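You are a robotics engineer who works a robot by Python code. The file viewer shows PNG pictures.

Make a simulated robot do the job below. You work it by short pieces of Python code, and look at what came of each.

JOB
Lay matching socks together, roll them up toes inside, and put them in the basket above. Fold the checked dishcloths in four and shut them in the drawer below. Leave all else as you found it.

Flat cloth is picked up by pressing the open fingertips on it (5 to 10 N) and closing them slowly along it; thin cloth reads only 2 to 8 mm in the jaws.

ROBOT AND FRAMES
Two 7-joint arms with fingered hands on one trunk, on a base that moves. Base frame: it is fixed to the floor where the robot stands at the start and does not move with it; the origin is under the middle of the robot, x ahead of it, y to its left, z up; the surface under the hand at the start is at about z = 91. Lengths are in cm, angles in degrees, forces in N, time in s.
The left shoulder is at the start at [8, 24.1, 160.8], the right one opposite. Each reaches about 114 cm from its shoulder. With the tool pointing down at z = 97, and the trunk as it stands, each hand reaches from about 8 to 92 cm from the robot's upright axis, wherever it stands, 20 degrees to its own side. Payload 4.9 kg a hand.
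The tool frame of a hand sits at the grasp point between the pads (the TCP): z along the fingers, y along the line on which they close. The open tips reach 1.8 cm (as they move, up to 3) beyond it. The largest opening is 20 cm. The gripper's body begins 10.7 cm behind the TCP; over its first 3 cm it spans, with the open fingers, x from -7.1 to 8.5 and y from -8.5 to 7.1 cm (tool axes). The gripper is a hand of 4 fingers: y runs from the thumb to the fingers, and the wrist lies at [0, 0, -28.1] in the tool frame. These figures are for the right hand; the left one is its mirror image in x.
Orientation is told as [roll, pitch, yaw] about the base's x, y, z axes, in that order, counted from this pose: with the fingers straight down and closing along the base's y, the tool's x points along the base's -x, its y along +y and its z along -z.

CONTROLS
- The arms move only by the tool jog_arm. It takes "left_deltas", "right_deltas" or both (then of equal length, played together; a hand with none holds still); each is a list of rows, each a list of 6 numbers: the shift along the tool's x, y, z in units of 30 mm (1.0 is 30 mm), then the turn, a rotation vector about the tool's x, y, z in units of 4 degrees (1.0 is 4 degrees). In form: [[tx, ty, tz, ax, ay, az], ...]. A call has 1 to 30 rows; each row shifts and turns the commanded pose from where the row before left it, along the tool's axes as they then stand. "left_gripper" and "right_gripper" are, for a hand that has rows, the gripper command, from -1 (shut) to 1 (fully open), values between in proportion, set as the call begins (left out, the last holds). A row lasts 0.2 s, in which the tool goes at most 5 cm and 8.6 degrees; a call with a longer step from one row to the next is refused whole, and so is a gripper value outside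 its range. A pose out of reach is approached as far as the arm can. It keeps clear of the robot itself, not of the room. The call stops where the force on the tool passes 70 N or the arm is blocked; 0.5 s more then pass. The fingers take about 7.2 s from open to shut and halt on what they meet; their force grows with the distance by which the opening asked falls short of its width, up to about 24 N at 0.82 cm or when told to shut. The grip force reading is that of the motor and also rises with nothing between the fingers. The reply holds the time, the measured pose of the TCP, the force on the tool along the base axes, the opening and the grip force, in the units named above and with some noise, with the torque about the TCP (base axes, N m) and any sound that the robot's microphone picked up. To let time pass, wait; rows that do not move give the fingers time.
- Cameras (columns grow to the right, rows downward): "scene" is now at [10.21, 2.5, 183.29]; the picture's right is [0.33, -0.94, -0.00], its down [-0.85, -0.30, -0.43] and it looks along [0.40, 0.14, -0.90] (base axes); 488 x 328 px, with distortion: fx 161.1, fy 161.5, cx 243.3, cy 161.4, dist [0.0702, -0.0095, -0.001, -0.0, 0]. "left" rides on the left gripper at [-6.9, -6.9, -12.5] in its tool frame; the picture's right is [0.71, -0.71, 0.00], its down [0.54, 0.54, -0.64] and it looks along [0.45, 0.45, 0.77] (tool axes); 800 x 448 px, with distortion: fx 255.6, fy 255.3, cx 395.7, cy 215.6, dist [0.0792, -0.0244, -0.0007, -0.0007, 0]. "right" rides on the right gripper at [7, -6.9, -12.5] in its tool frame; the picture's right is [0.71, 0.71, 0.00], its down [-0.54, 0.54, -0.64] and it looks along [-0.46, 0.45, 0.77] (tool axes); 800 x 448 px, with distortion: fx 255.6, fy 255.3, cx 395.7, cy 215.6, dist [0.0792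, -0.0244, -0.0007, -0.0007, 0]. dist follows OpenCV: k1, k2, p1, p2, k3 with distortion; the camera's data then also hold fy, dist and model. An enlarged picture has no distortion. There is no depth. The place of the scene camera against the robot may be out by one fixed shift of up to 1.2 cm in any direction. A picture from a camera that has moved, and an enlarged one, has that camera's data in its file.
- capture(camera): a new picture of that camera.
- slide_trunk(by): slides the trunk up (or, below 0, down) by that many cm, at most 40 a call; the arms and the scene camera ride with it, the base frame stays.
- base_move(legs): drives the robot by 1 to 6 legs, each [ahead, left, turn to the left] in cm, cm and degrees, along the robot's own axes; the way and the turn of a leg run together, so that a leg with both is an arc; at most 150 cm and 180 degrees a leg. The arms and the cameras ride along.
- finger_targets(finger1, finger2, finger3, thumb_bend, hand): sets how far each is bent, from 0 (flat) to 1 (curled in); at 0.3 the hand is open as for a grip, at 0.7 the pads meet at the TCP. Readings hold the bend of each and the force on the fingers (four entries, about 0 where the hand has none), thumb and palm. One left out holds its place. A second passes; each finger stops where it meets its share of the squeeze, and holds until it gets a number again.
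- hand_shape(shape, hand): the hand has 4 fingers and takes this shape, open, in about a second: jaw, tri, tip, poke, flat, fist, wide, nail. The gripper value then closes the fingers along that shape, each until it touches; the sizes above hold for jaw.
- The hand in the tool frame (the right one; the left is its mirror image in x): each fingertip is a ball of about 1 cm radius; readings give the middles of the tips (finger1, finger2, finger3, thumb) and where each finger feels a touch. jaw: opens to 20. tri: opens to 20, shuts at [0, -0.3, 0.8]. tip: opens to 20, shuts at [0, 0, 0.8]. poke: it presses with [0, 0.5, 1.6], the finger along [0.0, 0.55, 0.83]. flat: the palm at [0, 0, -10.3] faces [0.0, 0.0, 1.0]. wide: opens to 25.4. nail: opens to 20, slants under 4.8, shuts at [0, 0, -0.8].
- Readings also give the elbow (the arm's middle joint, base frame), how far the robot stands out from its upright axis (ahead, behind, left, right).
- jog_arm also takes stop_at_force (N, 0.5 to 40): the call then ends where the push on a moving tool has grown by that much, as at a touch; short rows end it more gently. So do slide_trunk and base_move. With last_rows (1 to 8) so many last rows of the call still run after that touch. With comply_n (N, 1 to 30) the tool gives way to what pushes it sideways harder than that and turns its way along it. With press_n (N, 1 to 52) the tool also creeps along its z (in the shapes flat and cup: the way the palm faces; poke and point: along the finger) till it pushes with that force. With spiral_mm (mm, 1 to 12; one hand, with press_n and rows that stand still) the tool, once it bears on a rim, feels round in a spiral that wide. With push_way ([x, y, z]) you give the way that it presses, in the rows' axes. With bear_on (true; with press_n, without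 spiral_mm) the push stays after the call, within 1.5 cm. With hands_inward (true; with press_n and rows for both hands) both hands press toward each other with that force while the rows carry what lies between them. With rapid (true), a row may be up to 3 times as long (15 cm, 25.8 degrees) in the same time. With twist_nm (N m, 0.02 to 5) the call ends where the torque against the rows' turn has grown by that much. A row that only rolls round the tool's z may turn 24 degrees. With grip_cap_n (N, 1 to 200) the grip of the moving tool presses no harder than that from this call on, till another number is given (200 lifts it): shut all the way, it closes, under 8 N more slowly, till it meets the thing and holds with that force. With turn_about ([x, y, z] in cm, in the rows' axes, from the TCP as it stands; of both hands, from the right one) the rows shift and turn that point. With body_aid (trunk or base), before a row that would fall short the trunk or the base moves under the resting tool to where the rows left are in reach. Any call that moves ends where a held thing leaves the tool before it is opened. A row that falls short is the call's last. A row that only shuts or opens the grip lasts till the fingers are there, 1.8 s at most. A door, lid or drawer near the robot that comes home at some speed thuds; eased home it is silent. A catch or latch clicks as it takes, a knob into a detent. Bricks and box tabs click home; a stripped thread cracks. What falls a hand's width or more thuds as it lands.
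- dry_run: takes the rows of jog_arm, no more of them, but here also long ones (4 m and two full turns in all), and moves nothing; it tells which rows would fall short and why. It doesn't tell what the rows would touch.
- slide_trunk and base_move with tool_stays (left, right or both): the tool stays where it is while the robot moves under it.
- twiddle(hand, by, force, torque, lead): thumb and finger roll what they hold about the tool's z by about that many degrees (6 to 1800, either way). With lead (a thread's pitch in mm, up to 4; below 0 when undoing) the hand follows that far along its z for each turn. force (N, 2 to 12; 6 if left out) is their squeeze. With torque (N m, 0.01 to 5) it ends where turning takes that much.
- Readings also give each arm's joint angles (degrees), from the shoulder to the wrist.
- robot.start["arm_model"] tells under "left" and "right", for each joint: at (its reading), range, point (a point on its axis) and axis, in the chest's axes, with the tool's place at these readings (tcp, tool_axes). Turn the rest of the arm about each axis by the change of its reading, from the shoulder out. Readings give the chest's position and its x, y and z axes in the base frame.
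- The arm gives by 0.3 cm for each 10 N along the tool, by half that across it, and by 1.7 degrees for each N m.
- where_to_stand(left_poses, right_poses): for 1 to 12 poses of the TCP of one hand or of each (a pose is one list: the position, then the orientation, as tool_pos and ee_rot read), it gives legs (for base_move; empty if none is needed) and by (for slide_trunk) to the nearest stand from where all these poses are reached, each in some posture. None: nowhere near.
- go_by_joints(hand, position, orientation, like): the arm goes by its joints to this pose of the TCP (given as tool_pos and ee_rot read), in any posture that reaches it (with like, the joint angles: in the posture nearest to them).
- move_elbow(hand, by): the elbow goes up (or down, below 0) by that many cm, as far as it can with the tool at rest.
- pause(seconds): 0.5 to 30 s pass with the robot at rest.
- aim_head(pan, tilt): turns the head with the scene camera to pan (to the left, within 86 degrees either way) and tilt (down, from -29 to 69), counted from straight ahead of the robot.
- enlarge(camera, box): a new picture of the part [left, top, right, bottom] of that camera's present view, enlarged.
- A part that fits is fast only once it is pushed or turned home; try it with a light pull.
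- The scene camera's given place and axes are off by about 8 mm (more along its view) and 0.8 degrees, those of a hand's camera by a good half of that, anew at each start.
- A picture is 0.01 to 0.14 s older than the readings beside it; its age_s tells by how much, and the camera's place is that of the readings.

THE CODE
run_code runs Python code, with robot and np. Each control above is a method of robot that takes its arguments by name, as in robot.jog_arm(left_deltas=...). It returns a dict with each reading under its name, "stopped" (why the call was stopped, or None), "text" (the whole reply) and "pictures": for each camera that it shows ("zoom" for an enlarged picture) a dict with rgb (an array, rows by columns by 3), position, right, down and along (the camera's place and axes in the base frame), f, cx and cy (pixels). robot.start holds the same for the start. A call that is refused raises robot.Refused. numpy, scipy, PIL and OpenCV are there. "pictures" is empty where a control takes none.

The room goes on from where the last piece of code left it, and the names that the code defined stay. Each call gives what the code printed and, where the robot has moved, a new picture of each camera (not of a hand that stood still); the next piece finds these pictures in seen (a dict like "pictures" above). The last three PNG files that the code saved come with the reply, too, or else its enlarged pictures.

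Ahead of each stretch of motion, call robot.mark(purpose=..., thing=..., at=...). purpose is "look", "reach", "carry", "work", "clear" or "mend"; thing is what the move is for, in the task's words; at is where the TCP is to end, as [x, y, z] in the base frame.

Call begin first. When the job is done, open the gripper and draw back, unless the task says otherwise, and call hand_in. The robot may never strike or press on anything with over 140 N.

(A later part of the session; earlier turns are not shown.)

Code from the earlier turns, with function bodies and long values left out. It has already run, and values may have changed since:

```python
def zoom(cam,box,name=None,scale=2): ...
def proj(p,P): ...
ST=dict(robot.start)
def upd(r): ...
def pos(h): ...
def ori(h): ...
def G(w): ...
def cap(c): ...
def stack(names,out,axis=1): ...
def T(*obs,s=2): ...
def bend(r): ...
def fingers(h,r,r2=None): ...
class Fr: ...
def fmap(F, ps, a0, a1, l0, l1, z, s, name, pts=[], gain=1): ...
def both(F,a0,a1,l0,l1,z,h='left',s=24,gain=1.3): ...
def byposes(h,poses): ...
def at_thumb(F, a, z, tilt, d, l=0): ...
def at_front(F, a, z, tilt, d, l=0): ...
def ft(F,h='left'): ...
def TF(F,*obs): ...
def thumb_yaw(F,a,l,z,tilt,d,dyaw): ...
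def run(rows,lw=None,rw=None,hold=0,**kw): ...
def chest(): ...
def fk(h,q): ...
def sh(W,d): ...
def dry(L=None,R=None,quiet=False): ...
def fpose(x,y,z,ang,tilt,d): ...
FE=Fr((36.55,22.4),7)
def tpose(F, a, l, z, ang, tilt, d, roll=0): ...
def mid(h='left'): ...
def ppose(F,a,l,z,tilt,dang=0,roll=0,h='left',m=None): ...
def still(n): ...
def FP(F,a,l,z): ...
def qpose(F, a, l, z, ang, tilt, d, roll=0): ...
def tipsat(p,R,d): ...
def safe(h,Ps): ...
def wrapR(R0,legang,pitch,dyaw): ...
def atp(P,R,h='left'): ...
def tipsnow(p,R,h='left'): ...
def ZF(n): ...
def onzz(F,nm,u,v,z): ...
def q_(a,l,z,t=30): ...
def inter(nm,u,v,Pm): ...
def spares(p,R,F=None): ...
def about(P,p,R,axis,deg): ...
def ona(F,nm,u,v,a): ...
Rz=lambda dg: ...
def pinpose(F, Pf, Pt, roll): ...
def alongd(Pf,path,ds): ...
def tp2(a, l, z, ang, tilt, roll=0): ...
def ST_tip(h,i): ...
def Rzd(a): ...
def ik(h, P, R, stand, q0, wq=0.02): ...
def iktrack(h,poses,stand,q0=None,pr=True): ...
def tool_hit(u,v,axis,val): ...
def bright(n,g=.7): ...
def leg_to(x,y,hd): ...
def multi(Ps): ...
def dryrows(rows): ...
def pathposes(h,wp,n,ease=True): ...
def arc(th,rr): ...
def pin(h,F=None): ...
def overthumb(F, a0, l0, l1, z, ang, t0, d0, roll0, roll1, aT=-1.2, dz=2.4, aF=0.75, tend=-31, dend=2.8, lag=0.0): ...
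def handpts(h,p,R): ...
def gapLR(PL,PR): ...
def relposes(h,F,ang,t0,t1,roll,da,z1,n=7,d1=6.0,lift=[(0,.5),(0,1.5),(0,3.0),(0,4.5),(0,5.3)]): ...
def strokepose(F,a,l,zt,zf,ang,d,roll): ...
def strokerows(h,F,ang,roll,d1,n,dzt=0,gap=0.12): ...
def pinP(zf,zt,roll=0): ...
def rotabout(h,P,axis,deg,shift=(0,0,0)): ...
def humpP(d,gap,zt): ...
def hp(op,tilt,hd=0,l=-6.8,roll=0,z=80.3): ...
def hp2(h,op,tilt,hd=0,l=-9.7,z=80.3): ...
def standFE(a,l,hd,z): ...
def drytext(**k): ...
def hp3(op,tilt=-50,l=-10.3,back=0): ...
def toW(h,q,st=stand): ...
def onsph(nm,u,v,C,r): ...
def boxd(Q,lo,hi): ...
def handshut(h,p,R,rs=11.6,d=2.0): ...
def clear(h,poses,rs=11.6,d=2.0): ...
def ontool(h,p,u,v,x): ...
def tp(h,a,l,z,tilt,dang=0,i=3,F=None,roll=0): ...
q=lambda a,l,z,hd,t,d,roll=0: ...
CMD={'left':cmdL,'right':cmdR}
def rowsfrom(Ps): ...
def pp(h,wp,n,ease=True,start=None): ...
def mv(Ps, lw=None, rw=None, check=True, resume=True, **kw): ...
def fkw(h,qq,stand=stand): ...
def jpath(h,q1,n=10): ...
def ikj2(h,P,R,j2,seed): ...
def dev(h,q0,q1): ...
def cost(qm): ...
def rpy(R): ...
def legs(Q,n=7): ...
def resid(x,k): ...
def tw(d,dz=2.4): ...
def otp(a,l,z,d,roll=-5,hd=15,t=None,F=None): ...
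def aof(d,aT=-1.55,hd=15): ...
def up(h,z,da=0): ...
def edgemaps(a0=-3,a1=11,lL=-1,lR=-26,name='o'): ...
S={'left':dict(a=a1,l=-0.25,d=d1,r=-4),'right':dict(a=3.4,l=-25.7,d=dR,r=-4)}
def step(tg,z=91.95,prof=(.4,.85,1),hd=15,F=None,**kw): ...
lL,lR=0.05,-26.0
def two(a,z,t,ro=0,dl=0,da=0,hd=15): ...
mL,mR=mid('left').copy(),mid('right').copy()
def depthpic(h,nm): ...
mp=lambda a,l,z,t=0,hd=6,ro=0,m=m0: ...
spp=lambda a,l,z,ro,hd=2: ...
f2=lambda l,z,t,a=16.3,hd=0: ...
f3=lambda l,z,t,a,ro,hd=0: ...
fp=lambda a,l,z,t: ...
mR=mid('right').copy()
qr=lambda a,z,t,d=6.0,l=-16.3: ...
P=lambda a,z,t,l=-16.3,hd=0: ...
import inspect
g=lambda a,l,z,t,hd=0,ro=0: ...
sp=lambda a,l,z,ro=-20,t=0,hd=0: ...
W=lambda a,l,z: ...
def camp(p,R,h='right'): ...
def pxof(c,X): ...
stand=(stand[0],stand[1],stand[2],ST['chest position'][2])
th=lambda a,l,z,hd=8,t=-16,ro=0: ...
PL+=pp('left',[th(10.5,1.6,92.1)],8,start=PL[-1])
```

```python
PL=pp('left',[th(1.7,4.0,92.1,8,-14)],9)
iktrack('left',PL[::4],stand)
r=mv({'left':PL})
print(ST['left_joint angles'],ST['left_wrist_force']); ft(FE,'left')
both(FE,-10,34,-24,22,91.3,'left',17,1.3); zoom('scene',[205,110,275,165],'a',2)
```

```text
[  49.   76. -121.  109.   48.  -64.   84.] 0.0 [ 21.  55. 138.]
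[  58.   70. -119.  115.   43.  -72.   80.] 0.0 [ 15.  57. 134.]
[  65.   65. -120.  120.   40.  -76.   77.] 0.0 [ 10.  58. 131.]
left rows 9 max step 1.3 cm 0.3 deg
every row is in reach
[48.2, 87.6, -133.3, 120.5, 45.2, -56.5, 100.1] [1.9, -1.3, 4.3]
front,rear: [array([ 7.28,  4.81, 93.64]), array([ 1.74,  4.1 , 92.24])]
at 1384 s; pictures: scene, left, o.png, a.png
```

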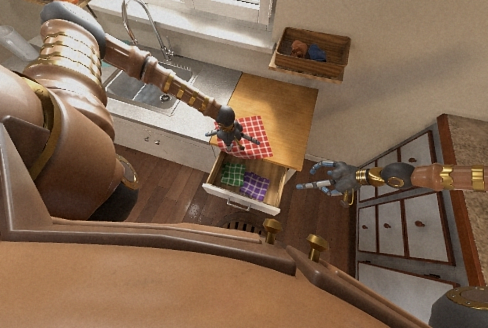

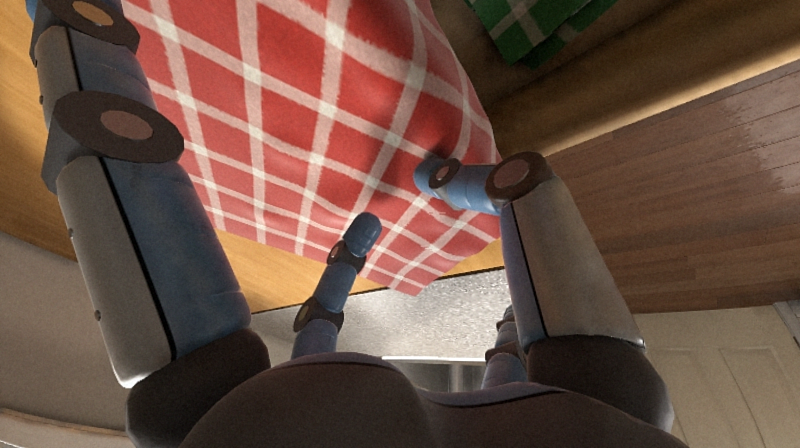

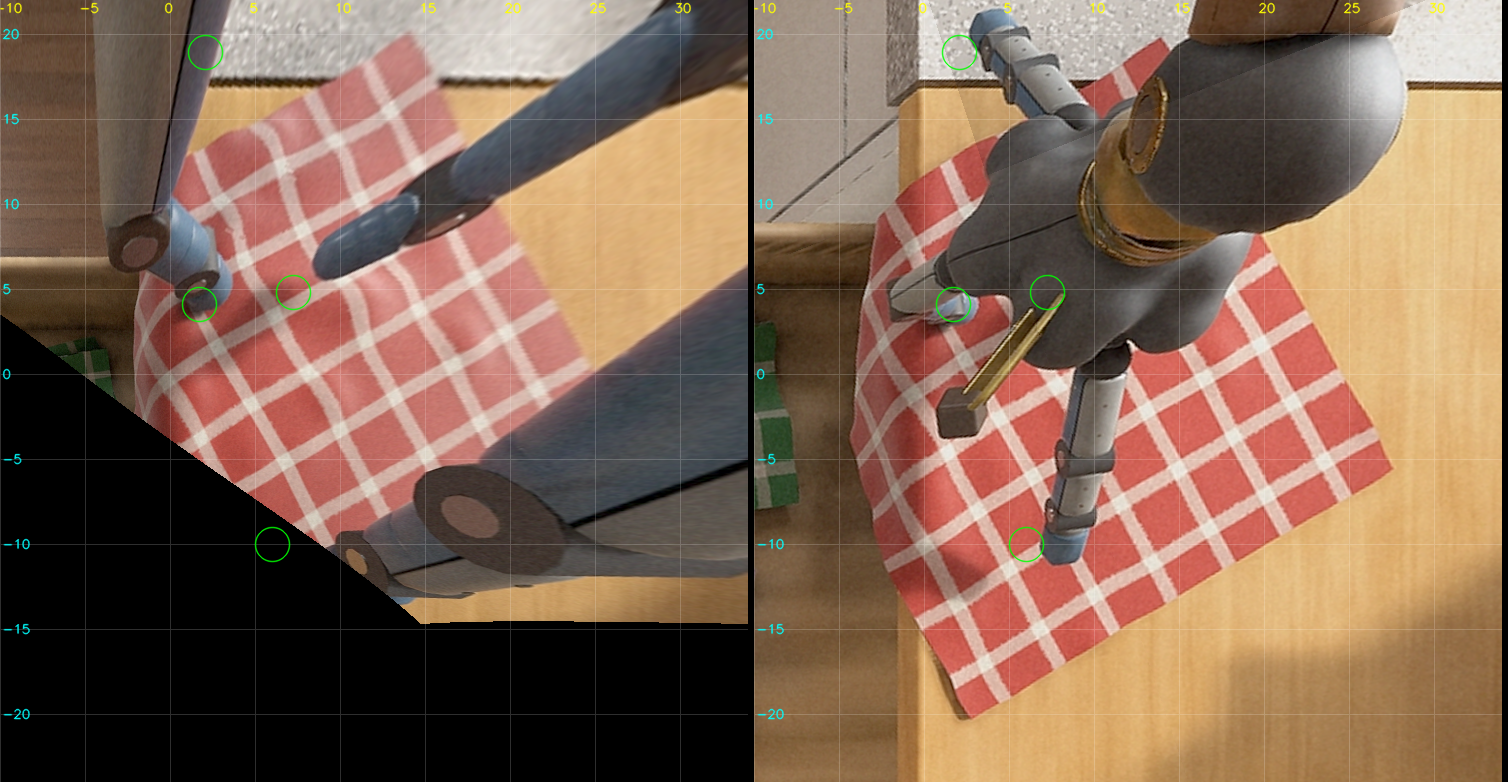

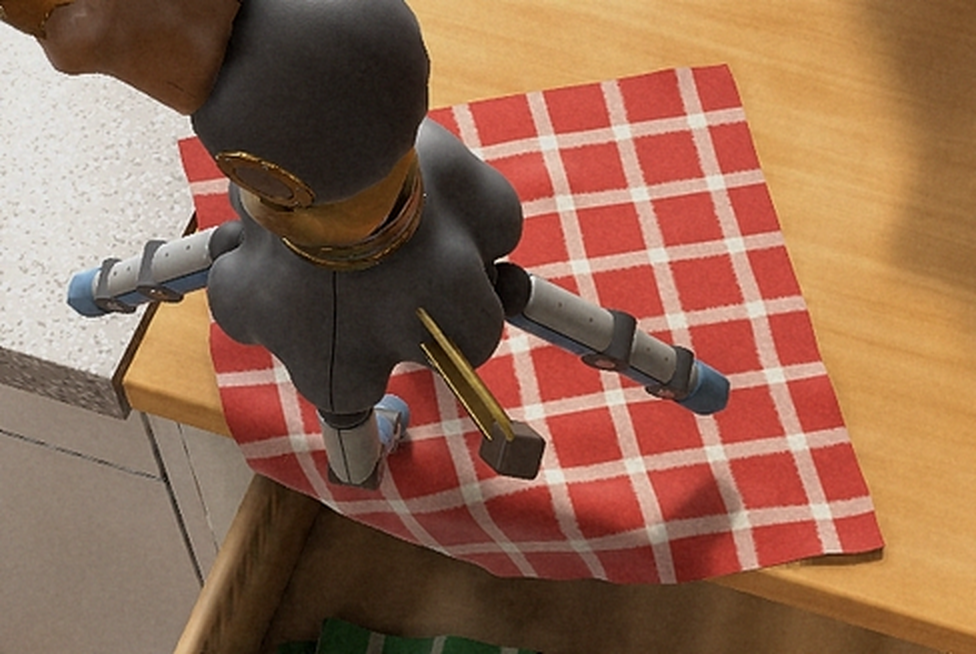

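```python
c=cap('right'); u=proj(c,W(-1,3,86)); print(u)
p=zoom('right',[500,20,640,130],'b',2); zoom('scene',[218,143,250,167],'a',2)
```

```text
[580.73  81.4 ]
at 1384 s; pictures: b.png, a.png
```

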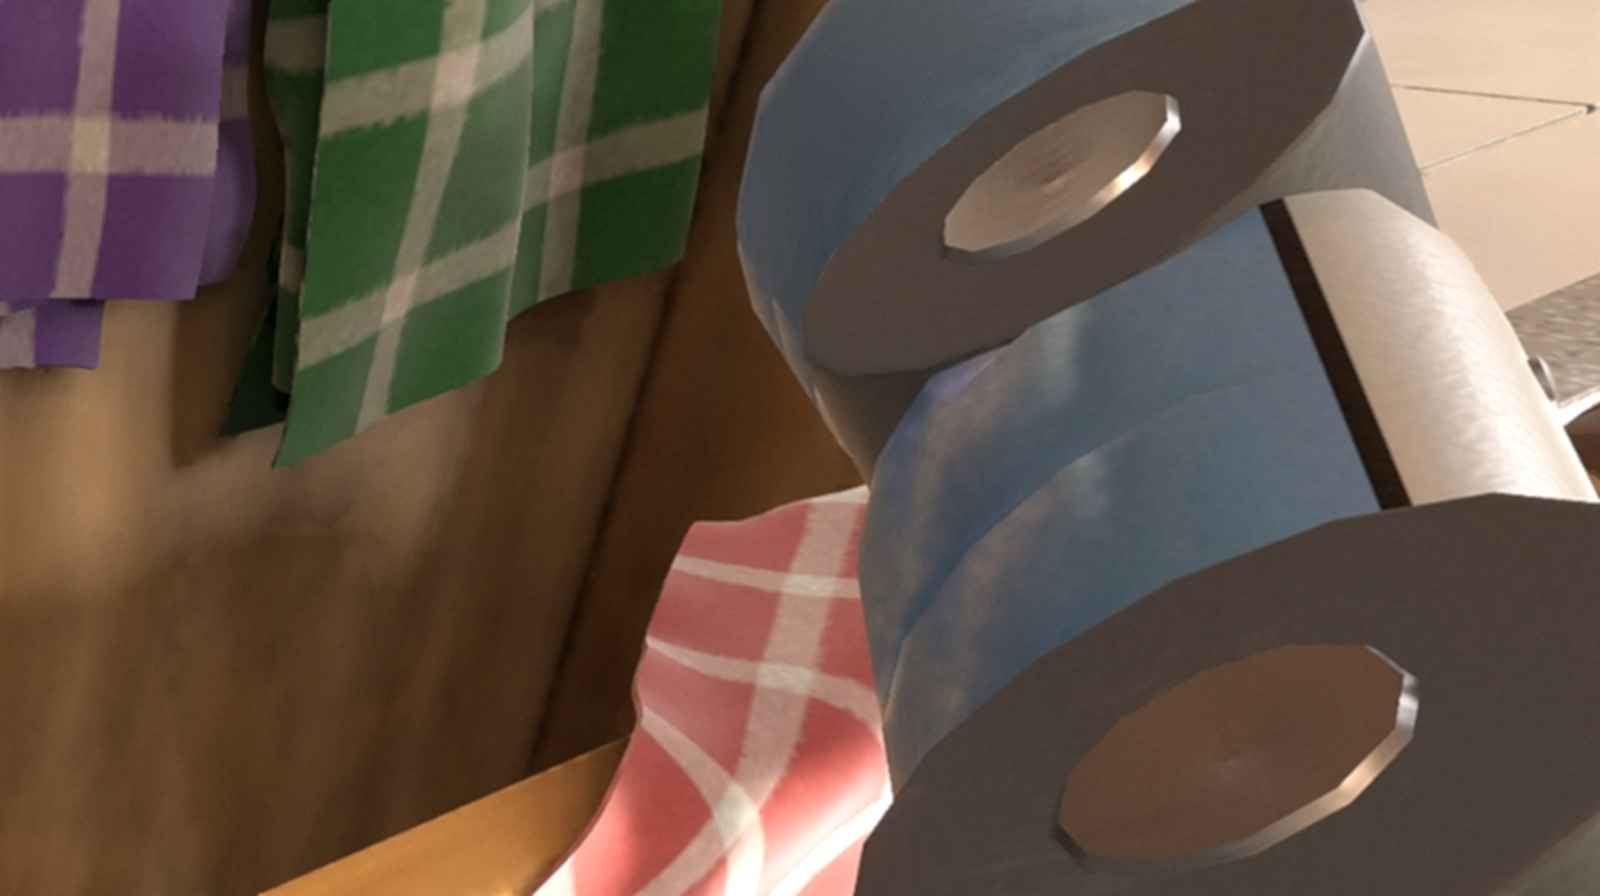

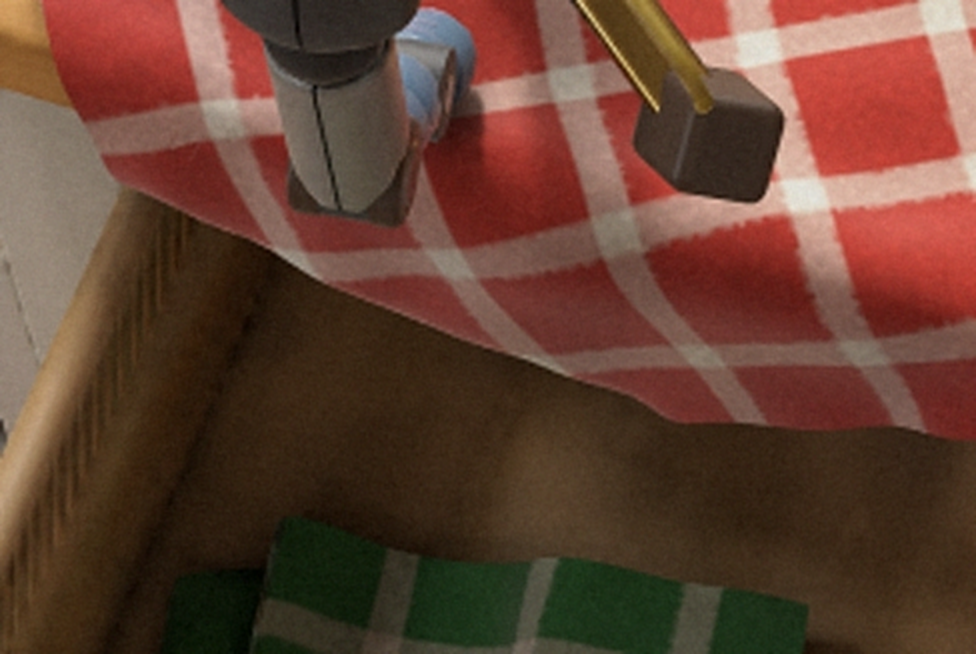

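```python
PL=[th(1.7,4.0,92.1,8,t) for t in (-11,-6.5,-2)]+[q(7.3,4.8,92.1,8,2,5.7),q(6.8,4.8,92.1,8,5,5.7)]
PL+=[q(a,4.8,92.1,8,6,5.7) for a in (5.8,4.6,3.6,3.1)]
r=mv({'left':PL})
print(ST['left_joint angles'],ST['left_wrist_force']); ft(FE,'left')
zoom('right',[500,20,640,130],'b',1);  zoom('scene',[205,120,275,175],'a',2)
```

```text
left rows 9 max step 1.2 cm 4.5 deg
every row is in reach
[47.9, 87.8, -130.5, 113.0, 75.9, -55.1, 77.3] [-0.5, -1.1, 5.5]
front,rear: [array([ 3.07,  4.83, 92.2 ]), array([-2.46,  4.17, 92.81])]
at 1387 s; pictures: scene, left, b.png, a.png
```

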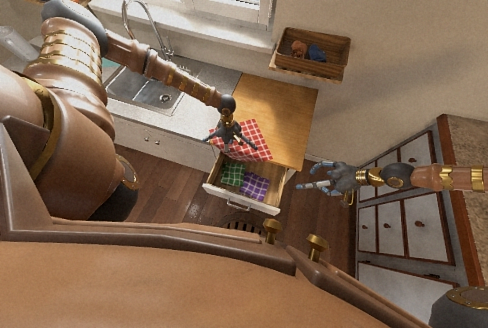

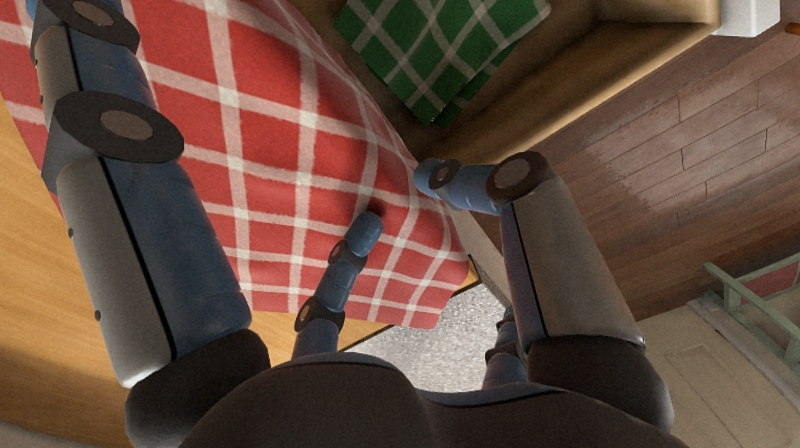

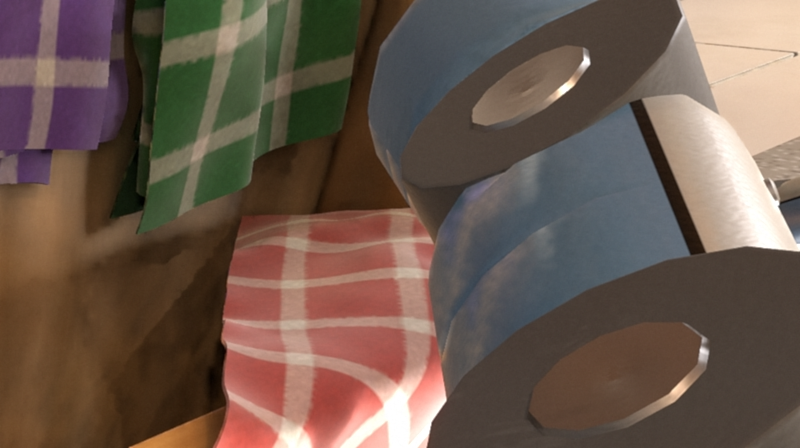

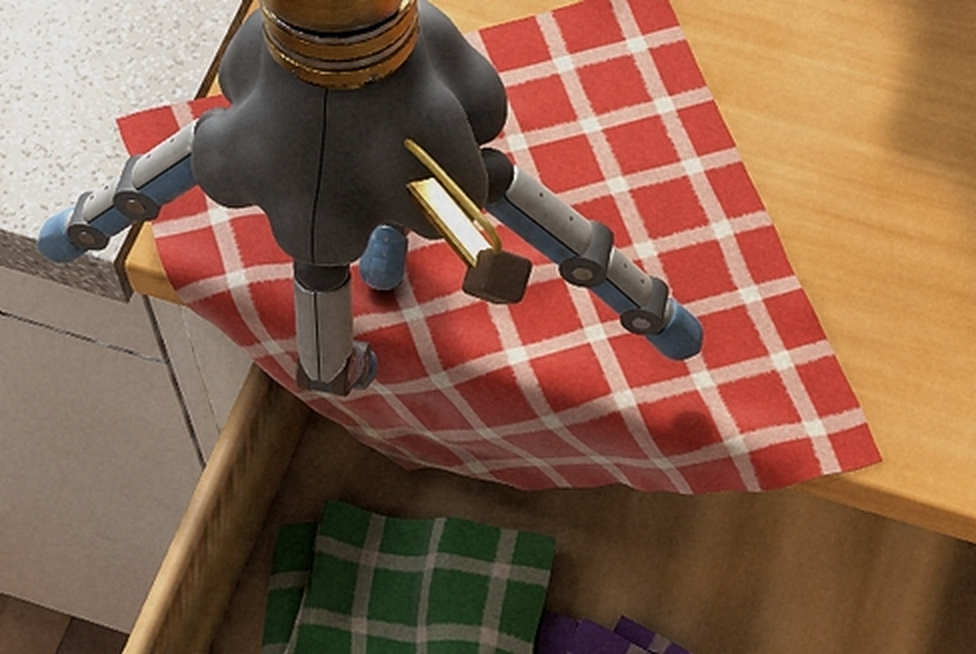

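```python
robot.mark(purpose='work',thing='red checked dishcloth',at=[float(x) for x in q(19,2.5,92.1,4,8,5.7)[0]])
PL=pp('left',[q(11,4.6,92.1,6,9,5.7)],8)
r=mv({'left':PL})
print(ST['left_joint angles'],ST['left_wrist_force']); ft(FE,'left')
both(FE,-8,40,-26,24,91.3,'left',15,1.3)
```

```text
left rows 8 max step 1.2 cm 0.6 deg
every row is in reach
[42.4, 86.5, -126.5, 98.0, 89.5, -58.4, 61.6] [-3.6, -1.0, 5.3]
front,rear: [array([10.93,  4.61, 92.14]), array([ 5.5 ,  4.06, 93.03])]
at 1389 s; pictures: scene, left, o.png
```

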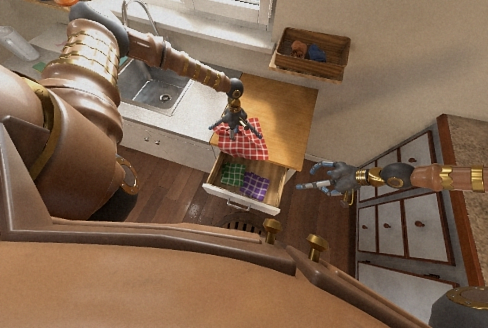

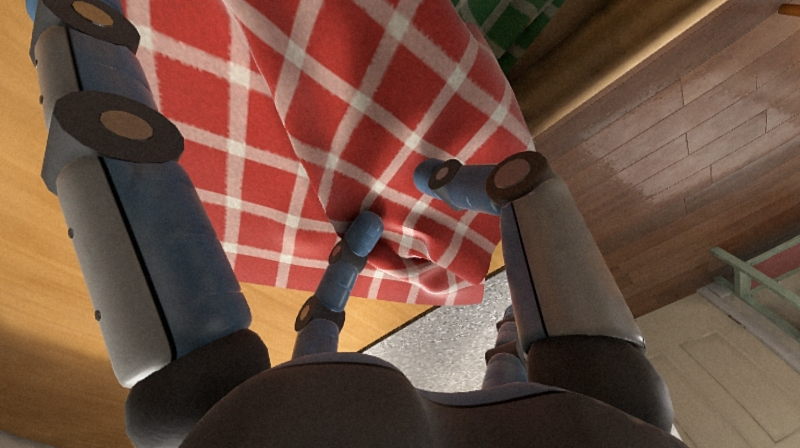

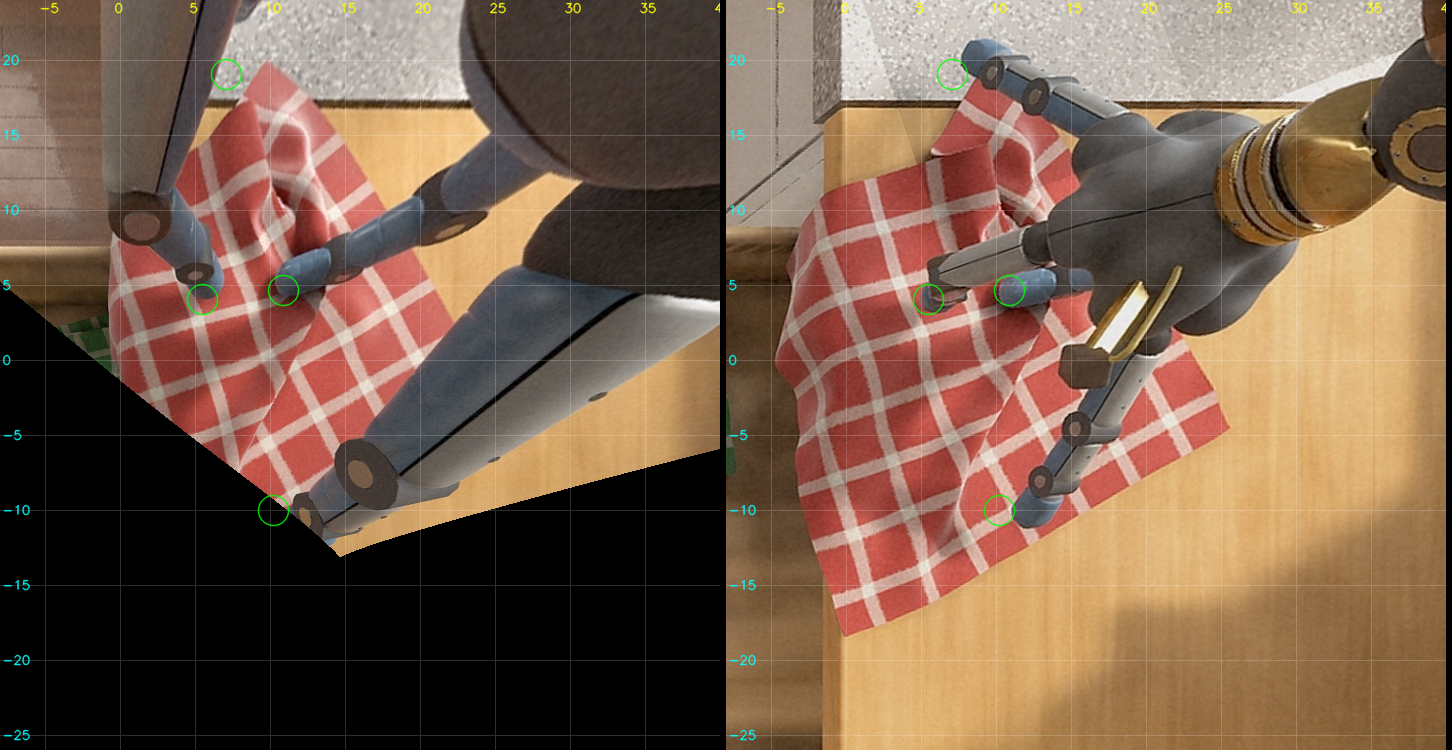

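```python
robot.mark(purpose='mend',thing='red checked dishcloth',at=[float(x) for x in th(32,-4,92.1,-5)[0]])
PL=pp('left',[q(11.2,4.6,95.2,6,7,5.7),th(11.5,4.6,96.2,4,-7),th(17.2,4.6,94.6,2,-16)],11)
r=mv({'left':PL})
print(ST['left_joint angles'],ST['left_wrist_force']); ft(FE,'left')
both(FE,-4,32,-16,22,91.3,'left',20,1.3)
```

```text
left rows 11 max step 2.0 cm 3.9 deg
every row is in reach
[42.6, 89.2, -126.5, 101.2, 61.4, -48.9, 76.6] [-1.4, -2.2, 1.1]
front,rear: [array([22.73,  4.97, 96.01]), array([17.34,  4.66, 94.51])]
at 1392 s; pictures: scene, left, o.png
```

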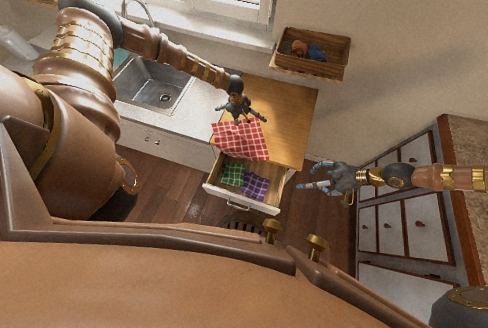

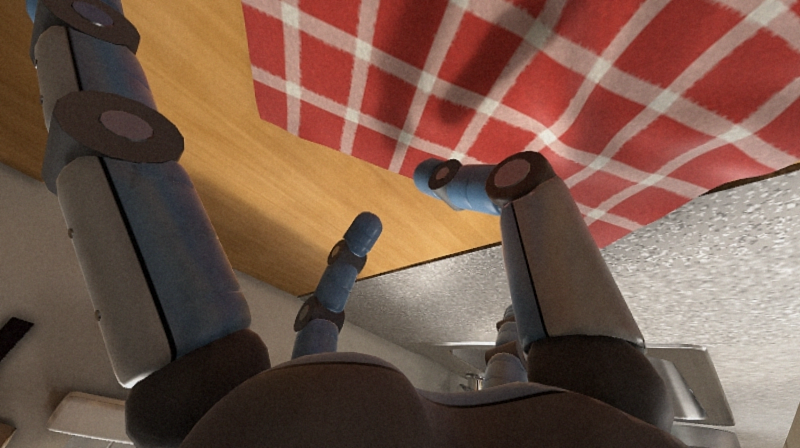

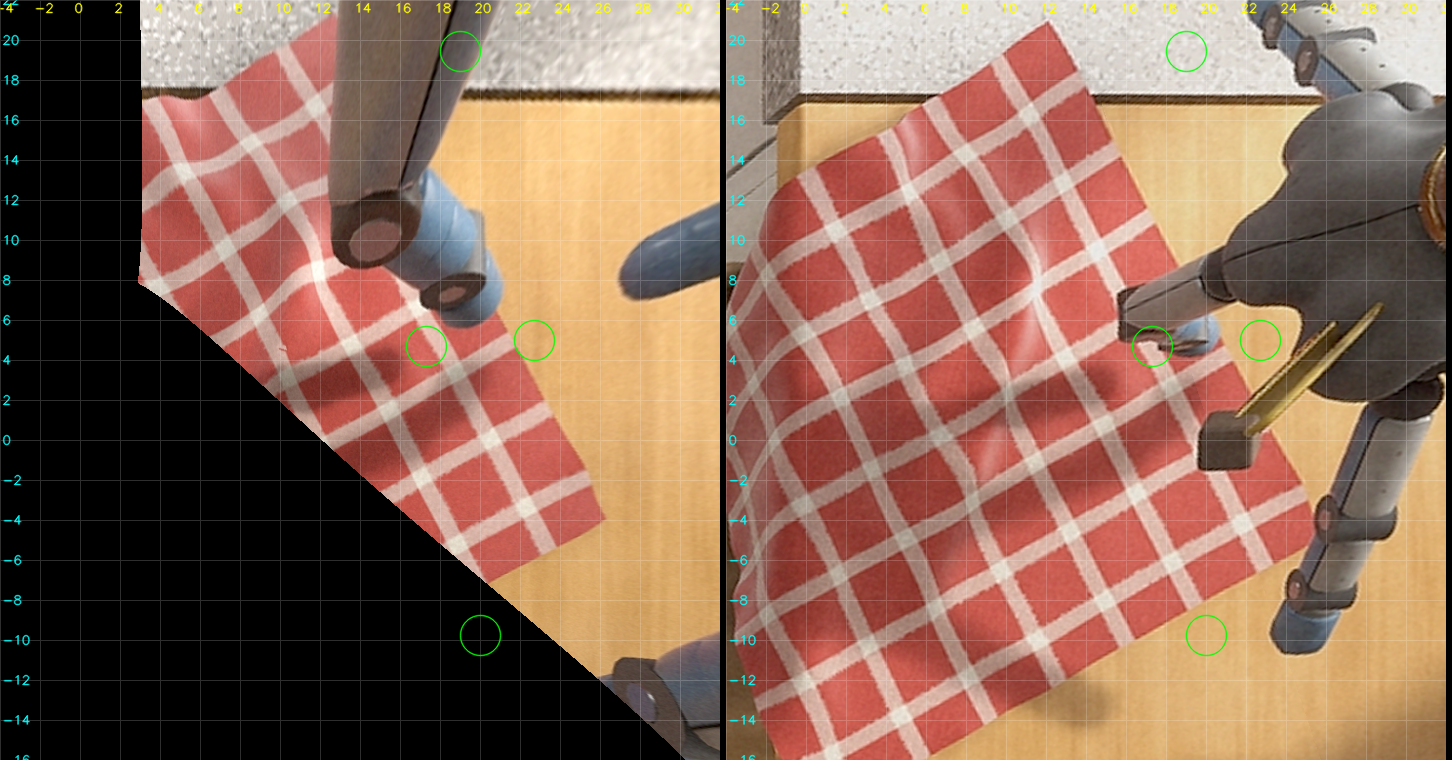

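```python
PL=[th(17.3,6.2,94.2,2),th(17.3,7.5,93.3,2),th(17.3,7.8,92.5,2),th(17.4,7.8,92.1,2)]
PL+=pp('left',[th(26,1.8,92.05,-2)],10,start=PL[-1])
r=mv({'left':PL})
print(ST['left_joint angles'],ST['left_wrist_force']); ft(FE,'left')
both(FE,-6,40,-24,22,91.3,'left',16,1.3)
```

```text
left rows 14 max step 1.7 cm 0.5 deg
every row is in reach
[33.5, 85.0, -124.6, 82.4, 72.3, -45.9, 60.2] [-2.5, -1.7, 5.1]
front,rear: [array([31.56,  1.81, 93.72]), array([26.04,  1.91, 92.2 ])]
at 1396 s; pictures: scene, left, o.png
```

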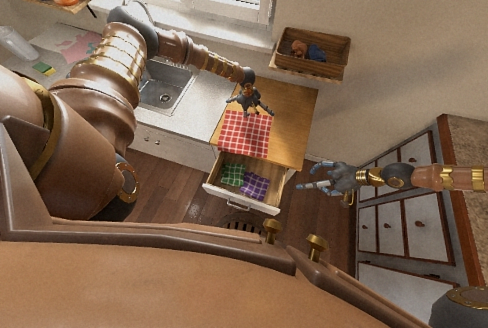

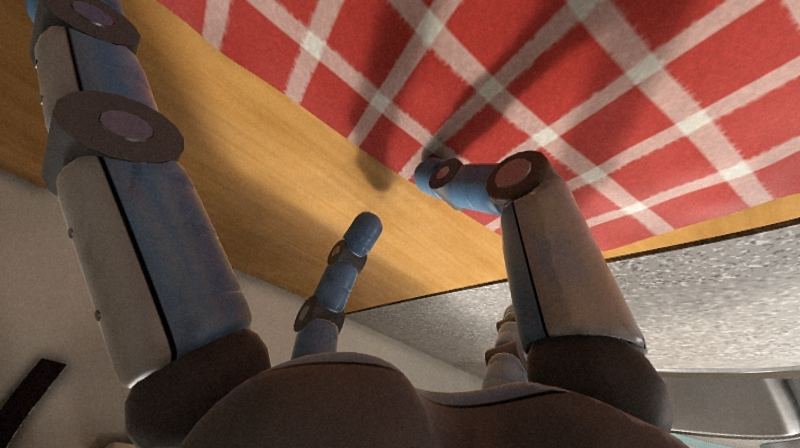

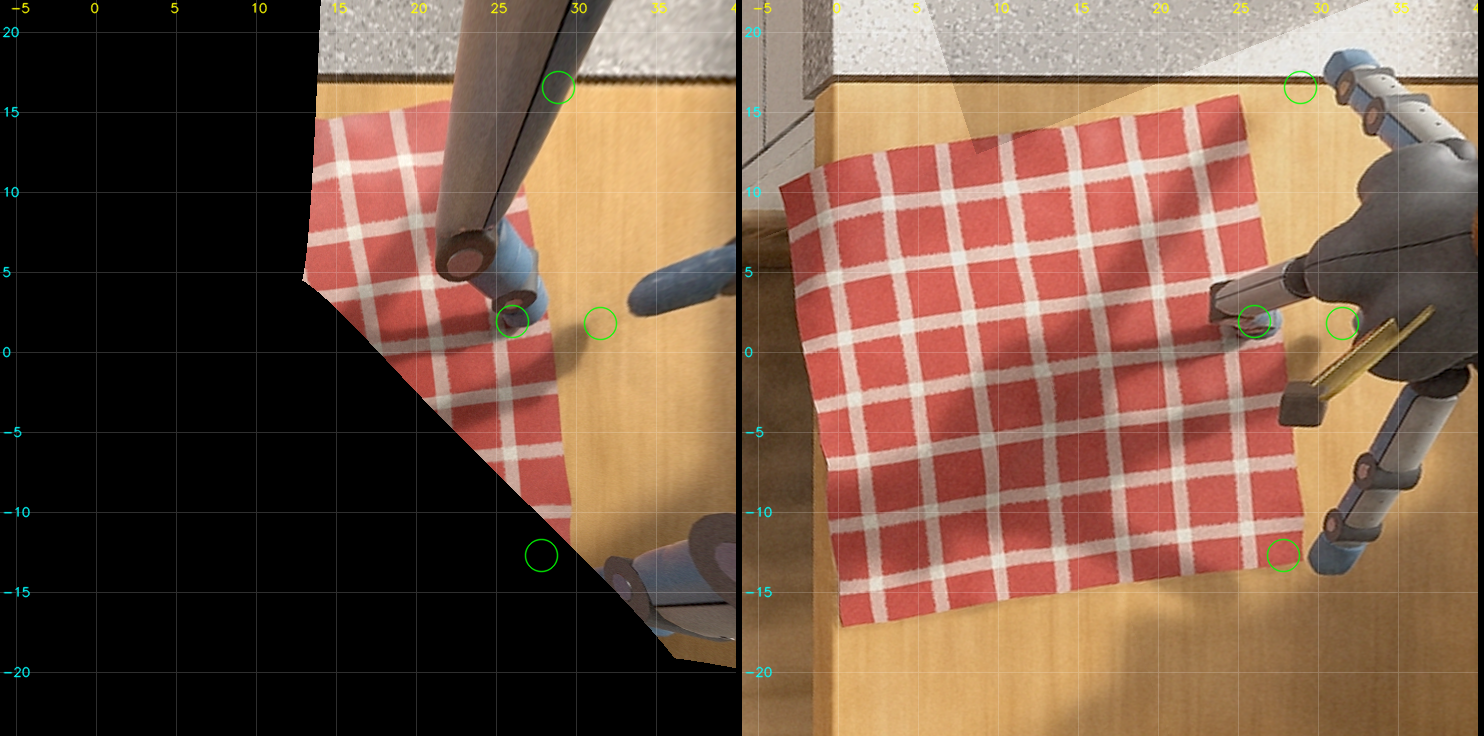

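```python
print(lL,lR,mL,mR,S)
PL=pp('left',[th(32.2,-1.5,92.05,-5)],8)
PR=pp('right',[g(-2,-32,100,-12,30,8),q(7.5,-18,97,15,2,5.7)],16)
iktrack('right',PR[::3]+[PR[-1]],stand)
r=mv({'left':PL,'right':PR},rw=3.8)
print(ST['left_joint angles'],ST['left_wrist_force'],ST['right_joint angles'],ST['right_shape'],ST['right_fingertips']); ft(FE,'left'); ft(FE,'right')
both(FE,-4,40,-24,20,91.3,'right',17,1.3)
```

```text
0.05 -26.0 [-0.04  0.86  0.81] [-0.01 -0.29  0.67] {'left': {'a': np.float64(2.4405666606907435), 'l': 0.35, 'd': 4.6, 'r': -5.5}, 'right': {'a': 2.15, 'l': -16.3, 'd': 4.7, 'r': 0}}
[  74.   86. -131.  127.   80.  -32.    7.] 0.01 [ 19. -66. 145.]
[  72.   75. -122.  130.   63.  -53.   28.] 0.01 [ 20. -64. 137.]
[  58.   69. -115.  129.   55.  -72.   47.] 0.01 [ 27. -56. 133.]
[  45.   67. -109.  121.   59.  -79.   57.] 0.0 [ 34. -48. 133.]
[  31.   68. -106.  109.   65.  -81.   64.] 0.0 [ 38. -40. 134.]
[  25.   69. -105.  102.   68.  -81.   66.] 0.0 [ 40. -36. 134.]
[  25.   70. -106.  102.   69.  -80.   67.] 0.0 [ 40. -36. 135.]
left rows 16 max step 1.1 cm 0.5 deg
right rows 16 max step 2.1 cm 4.1 deg
every row is in reach
[26.2, 82.4, -121.7, 68.6, 80.5, -45.8, 47.6] [-1.4, -3.4, 7.5] [20.3, 81.8, -115.3, 103.4, 76.8, -68.7, 71.9] tip [[14.63, 0.04, -1.31], [0.07, 2.92, 0.76], [-14.61, -0.02, -1.28], [0.03, -2.93, 0.84]]
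front,rear: [array([37.71, -1.7 , 93.71]), array([32.3 , -1.39, 92.24])]
front,rear: [array([  7.4 , -17.63,  97.04]), array([  1.75, -19.16,  97.16])]
at 1399 s; pictures: scene, right, left, o.png
```

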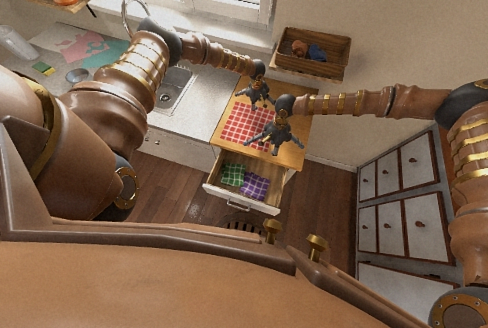

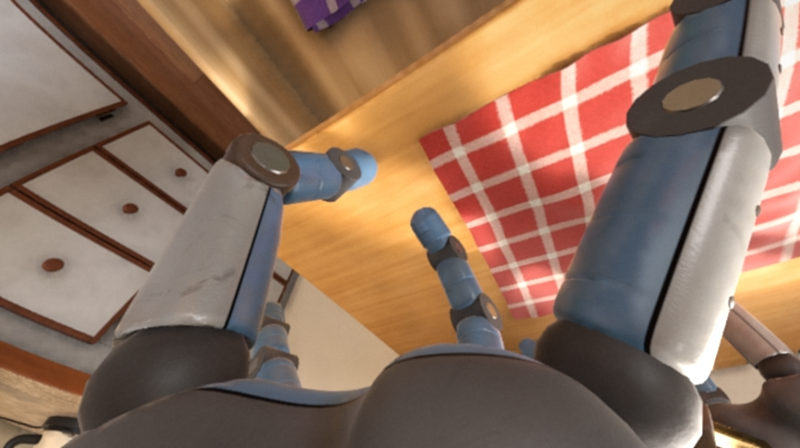

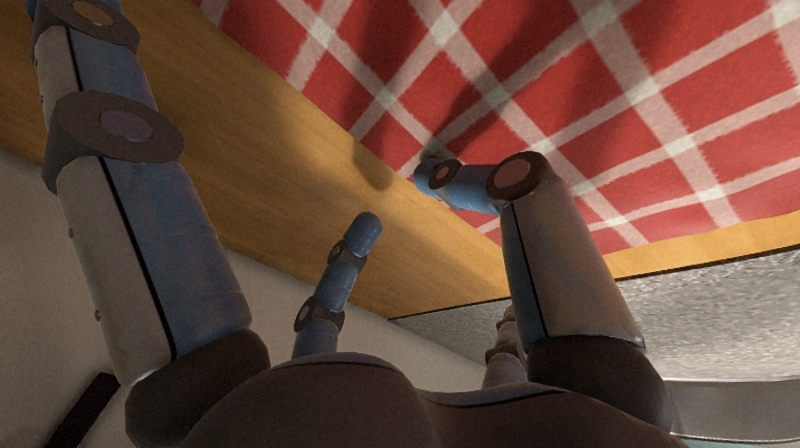

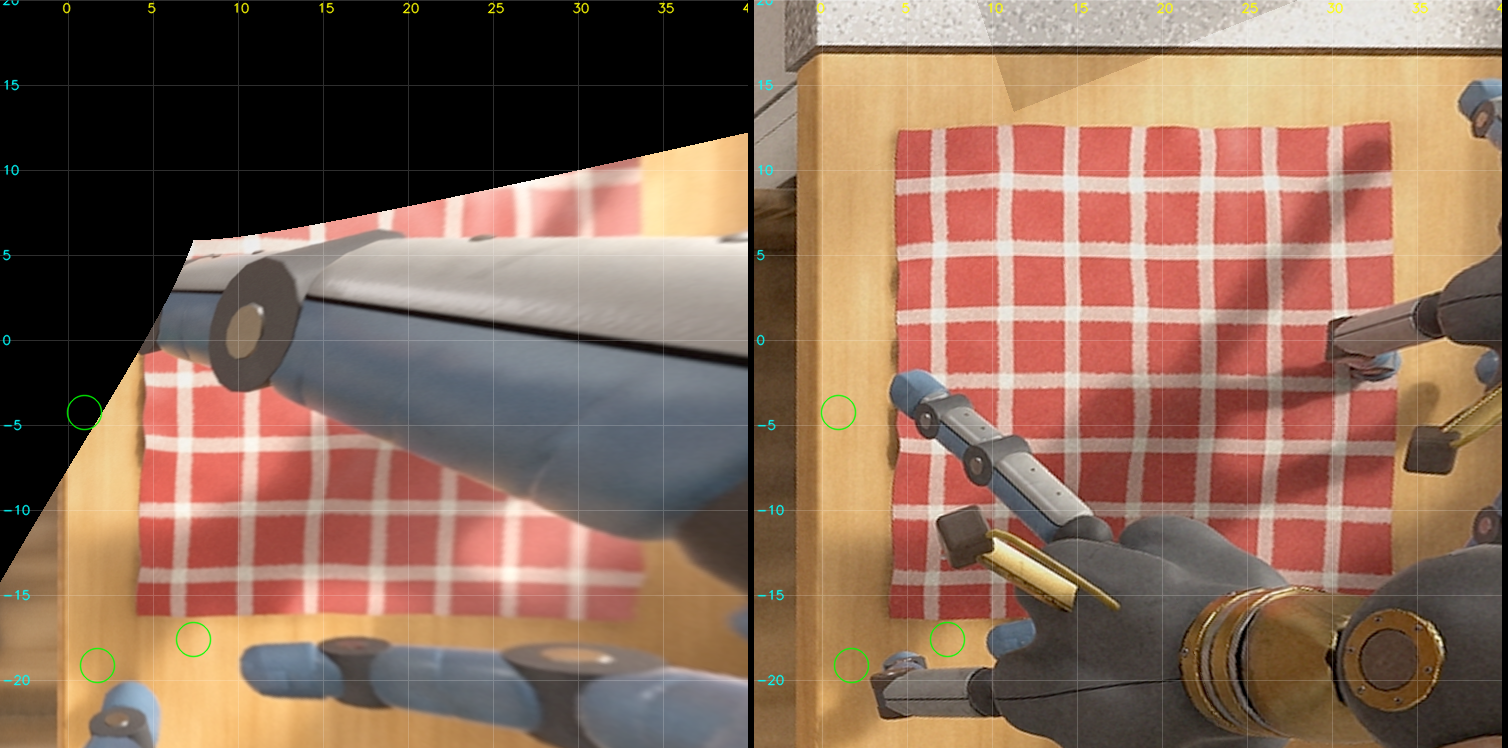

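```python
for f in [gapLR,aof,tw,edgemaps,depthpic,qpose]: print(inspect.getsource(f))
PL=pp('left',[th(32,-1.2,95,-5,-15),q(22,7,97.5,6,-5,5.7),q(8.2,10.6,94.2,15,4,5.7)],17)
PR=pp('right',[q(7.8,-14.2,94.2,15,4,5.7)],8); PR=[CMD['right']]*9+PR
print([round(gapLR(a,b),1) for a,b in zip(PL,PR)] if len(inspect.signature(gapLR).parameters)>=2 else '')
```

```text
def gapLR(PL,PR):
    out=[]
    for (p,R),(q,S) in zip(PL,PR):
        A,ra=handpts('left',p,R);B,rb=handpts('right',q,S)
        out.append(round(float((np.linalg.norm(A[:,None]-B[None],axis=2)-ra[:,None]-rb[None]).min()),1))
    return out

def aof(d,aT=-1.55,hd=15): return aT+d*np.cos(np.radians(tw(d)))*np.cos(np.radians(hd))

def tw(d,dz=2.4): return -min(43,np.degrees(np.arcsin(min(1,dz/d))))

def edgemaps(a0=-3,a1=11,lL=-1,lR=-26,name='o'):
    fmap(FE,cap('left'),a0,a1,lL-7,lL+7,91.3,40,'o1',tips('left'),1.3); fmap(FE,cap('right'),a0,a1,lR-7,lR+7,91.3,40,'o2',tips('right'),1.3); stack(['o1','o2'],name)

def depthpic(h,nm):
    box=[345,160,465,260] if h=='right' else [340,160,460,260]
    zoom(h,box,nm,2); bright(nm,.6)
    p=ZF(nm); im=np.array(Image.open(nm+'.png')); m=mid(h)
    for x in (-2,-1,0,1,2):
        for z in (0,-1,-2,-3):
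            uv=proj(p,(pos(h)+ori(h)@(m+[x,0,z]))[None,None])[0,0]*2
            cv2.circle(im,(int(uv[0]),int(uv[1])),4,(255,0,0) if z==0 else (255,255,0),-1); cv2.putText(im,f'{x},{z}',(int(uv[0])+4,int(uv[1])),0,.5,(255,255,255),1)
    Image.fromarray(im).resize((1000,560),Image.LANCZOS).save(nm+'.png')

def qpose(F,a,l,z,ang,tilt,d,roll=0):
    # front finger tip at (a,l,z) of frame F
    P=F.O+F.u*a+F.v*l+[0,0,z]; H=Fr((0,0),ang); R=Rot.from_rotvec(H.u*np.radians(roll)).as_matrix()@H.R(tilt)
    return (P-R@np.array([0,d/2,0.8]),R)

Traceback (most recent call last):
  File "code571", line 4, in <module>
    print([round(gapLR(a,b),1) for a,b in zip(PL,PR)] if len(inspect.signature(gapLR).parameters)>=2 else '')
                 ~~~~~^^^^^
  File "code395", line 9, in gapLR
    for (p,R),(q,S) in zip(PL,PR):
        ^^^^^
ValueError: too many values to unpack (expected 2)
at 1399 s; pictures: none, as the robot has not moved
```

```python
gp=gapLR(PL,PR); print(gp)
print(gapLR([otp(3.5,8,92,5.7,-5)],[otp(3.5,-17,92,5.7,-5)]),gapLR([otp(3.5,8,92,5.7,-5)],[otp(3.5,-18,92,5.7,-5)]))
if min(gp)>1.5:
    robot.mark(purpose='reach',thing='red checked dishcloth',at=[float(x) for x in q(8,10.6,92.1,15,4,5.7)[0]])
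    r=mv({'left':PL,'right':PR})
    print(ST['left_joint angles'],ST['right_joint angles']); ft(FE,'left'); ft(FE,'right')
    edgemaps(0,14,10,-14)
```

```text
[13.1, 12.7, 12.5, 12.3, 11.6, 10.8, 10.0, 9.5, 9.2, 8.8, 8.3, 7.9, 7.2, 6.7, 5.6, 4.6, 4.2]
[4.2] [4.5]
left rows 17 max step 3.2 cm 2.3 deg
right rows 17 max step 0.7 cm 0.3 deg
every row is in reach
[50.6, 91.1, -129.3, 108.3, 81.2, -53.4, 74.6] [14.9, 78.6, -114.8, 95.9, 78.5, -68.3, 69.9]
front,rear: [array([ 8.22, 10.78, 94.07]), array([ 2.77,  9.33, 94.57])]
front,rear: [array([  7.74, -13.76,  94.2 ]), array([  2.11, -15.29,  94.51])]
at 1404 s; pictures: scene, right, left, o.png
```

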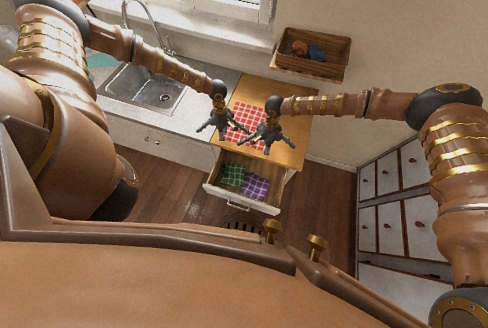

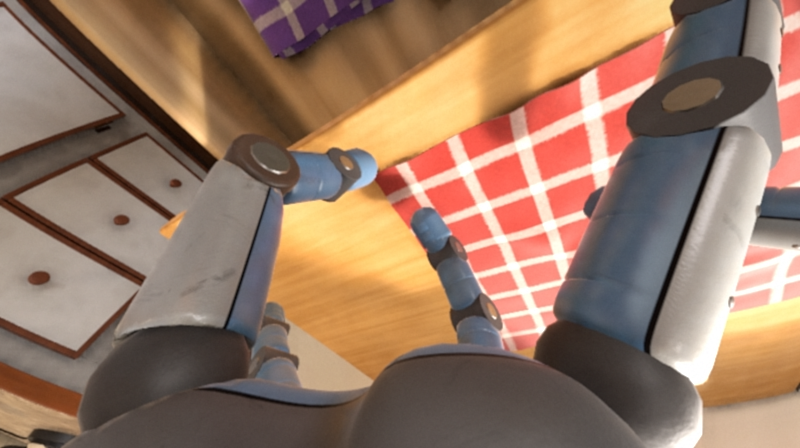

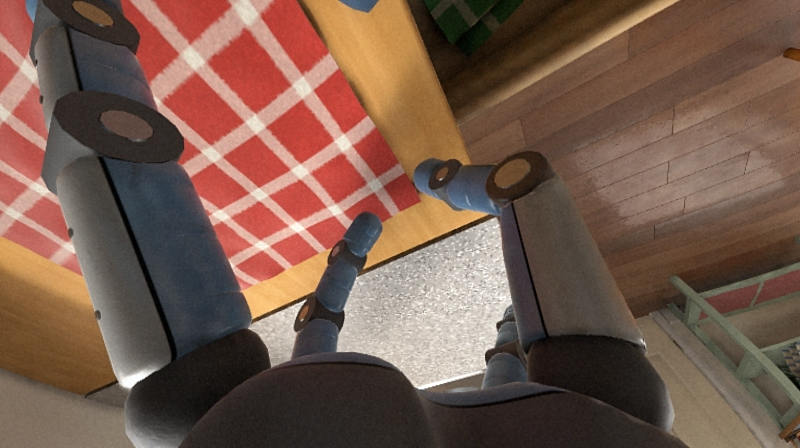

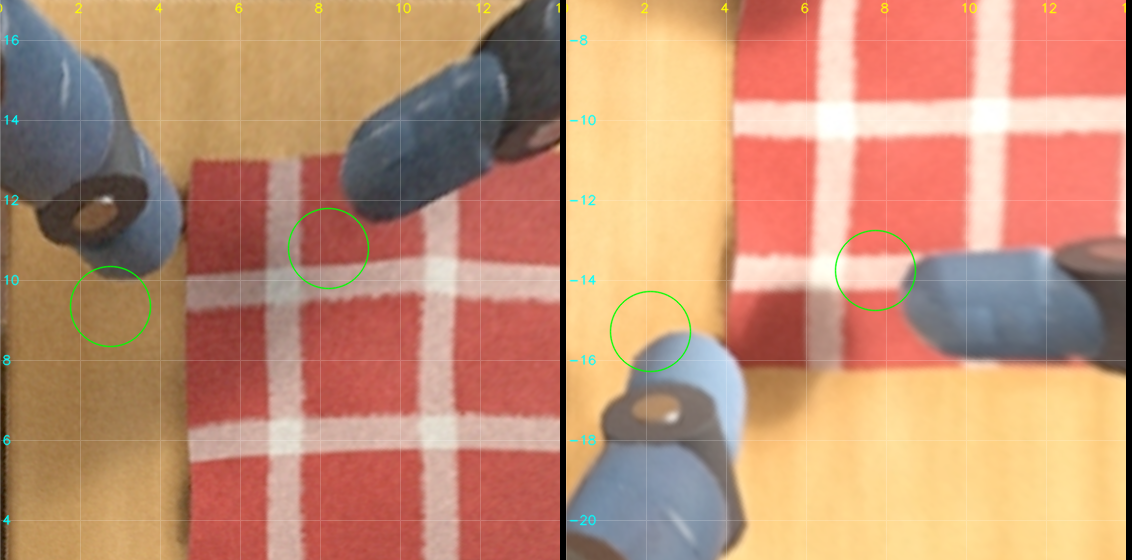

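```python
robot.mark(purpose='work',thing='red checked dishcloth',at=[float(x) for x in q(3.6,10.85,92,15,0,5.7)[0]])
lL0,lR0=10.85,-14.55
PL=[q(8.3,lL0,z,15,4,5.7) for z in (93.3,92.5,92.1)]; PR=[q(7.8,lR0,z,15,4,5.7) for z in (93.3,92.5,92.1)]
for s,t,ro in [(.15,4,0),(.45,4,-.5),(.75,3.5,-1),(.93,2,-1.5),(1,-1,-2)]:
    PL.append(q(8.3+(3.85-8.3)*s,lL0,92.03,15,t,5.7,ro)); PR.append(q(7.8+(3.55-7.8)*s,lR0,92.03,15,t,5.7,ro))
r=mv({'left':PL,'right':PR})
print(ST['left_wrist_force'],ST['right_wrist_force']); ft(FE,'left'); ft(FE,'right')
edgemaps(-5,9,10,-14)
```

```text
left rows 8 max step 1.3 cm 3.0 deg
right rows 8 max step 1.3 cm 3.0 deg
every row is in reach
[0.0, -1.6, 8.8] [3.4, -0.1, 8.1]
front,rear: [array([ 4.  , 10.81, 92.37]), array([-1.32,  9.46, 92.17])]
front,rear: [array([  3.43, -14.33,  92.18]), array([ -2.13, -15.63,  92.07])]
at 1406 s; pictures: scene, right, left, o.png
```

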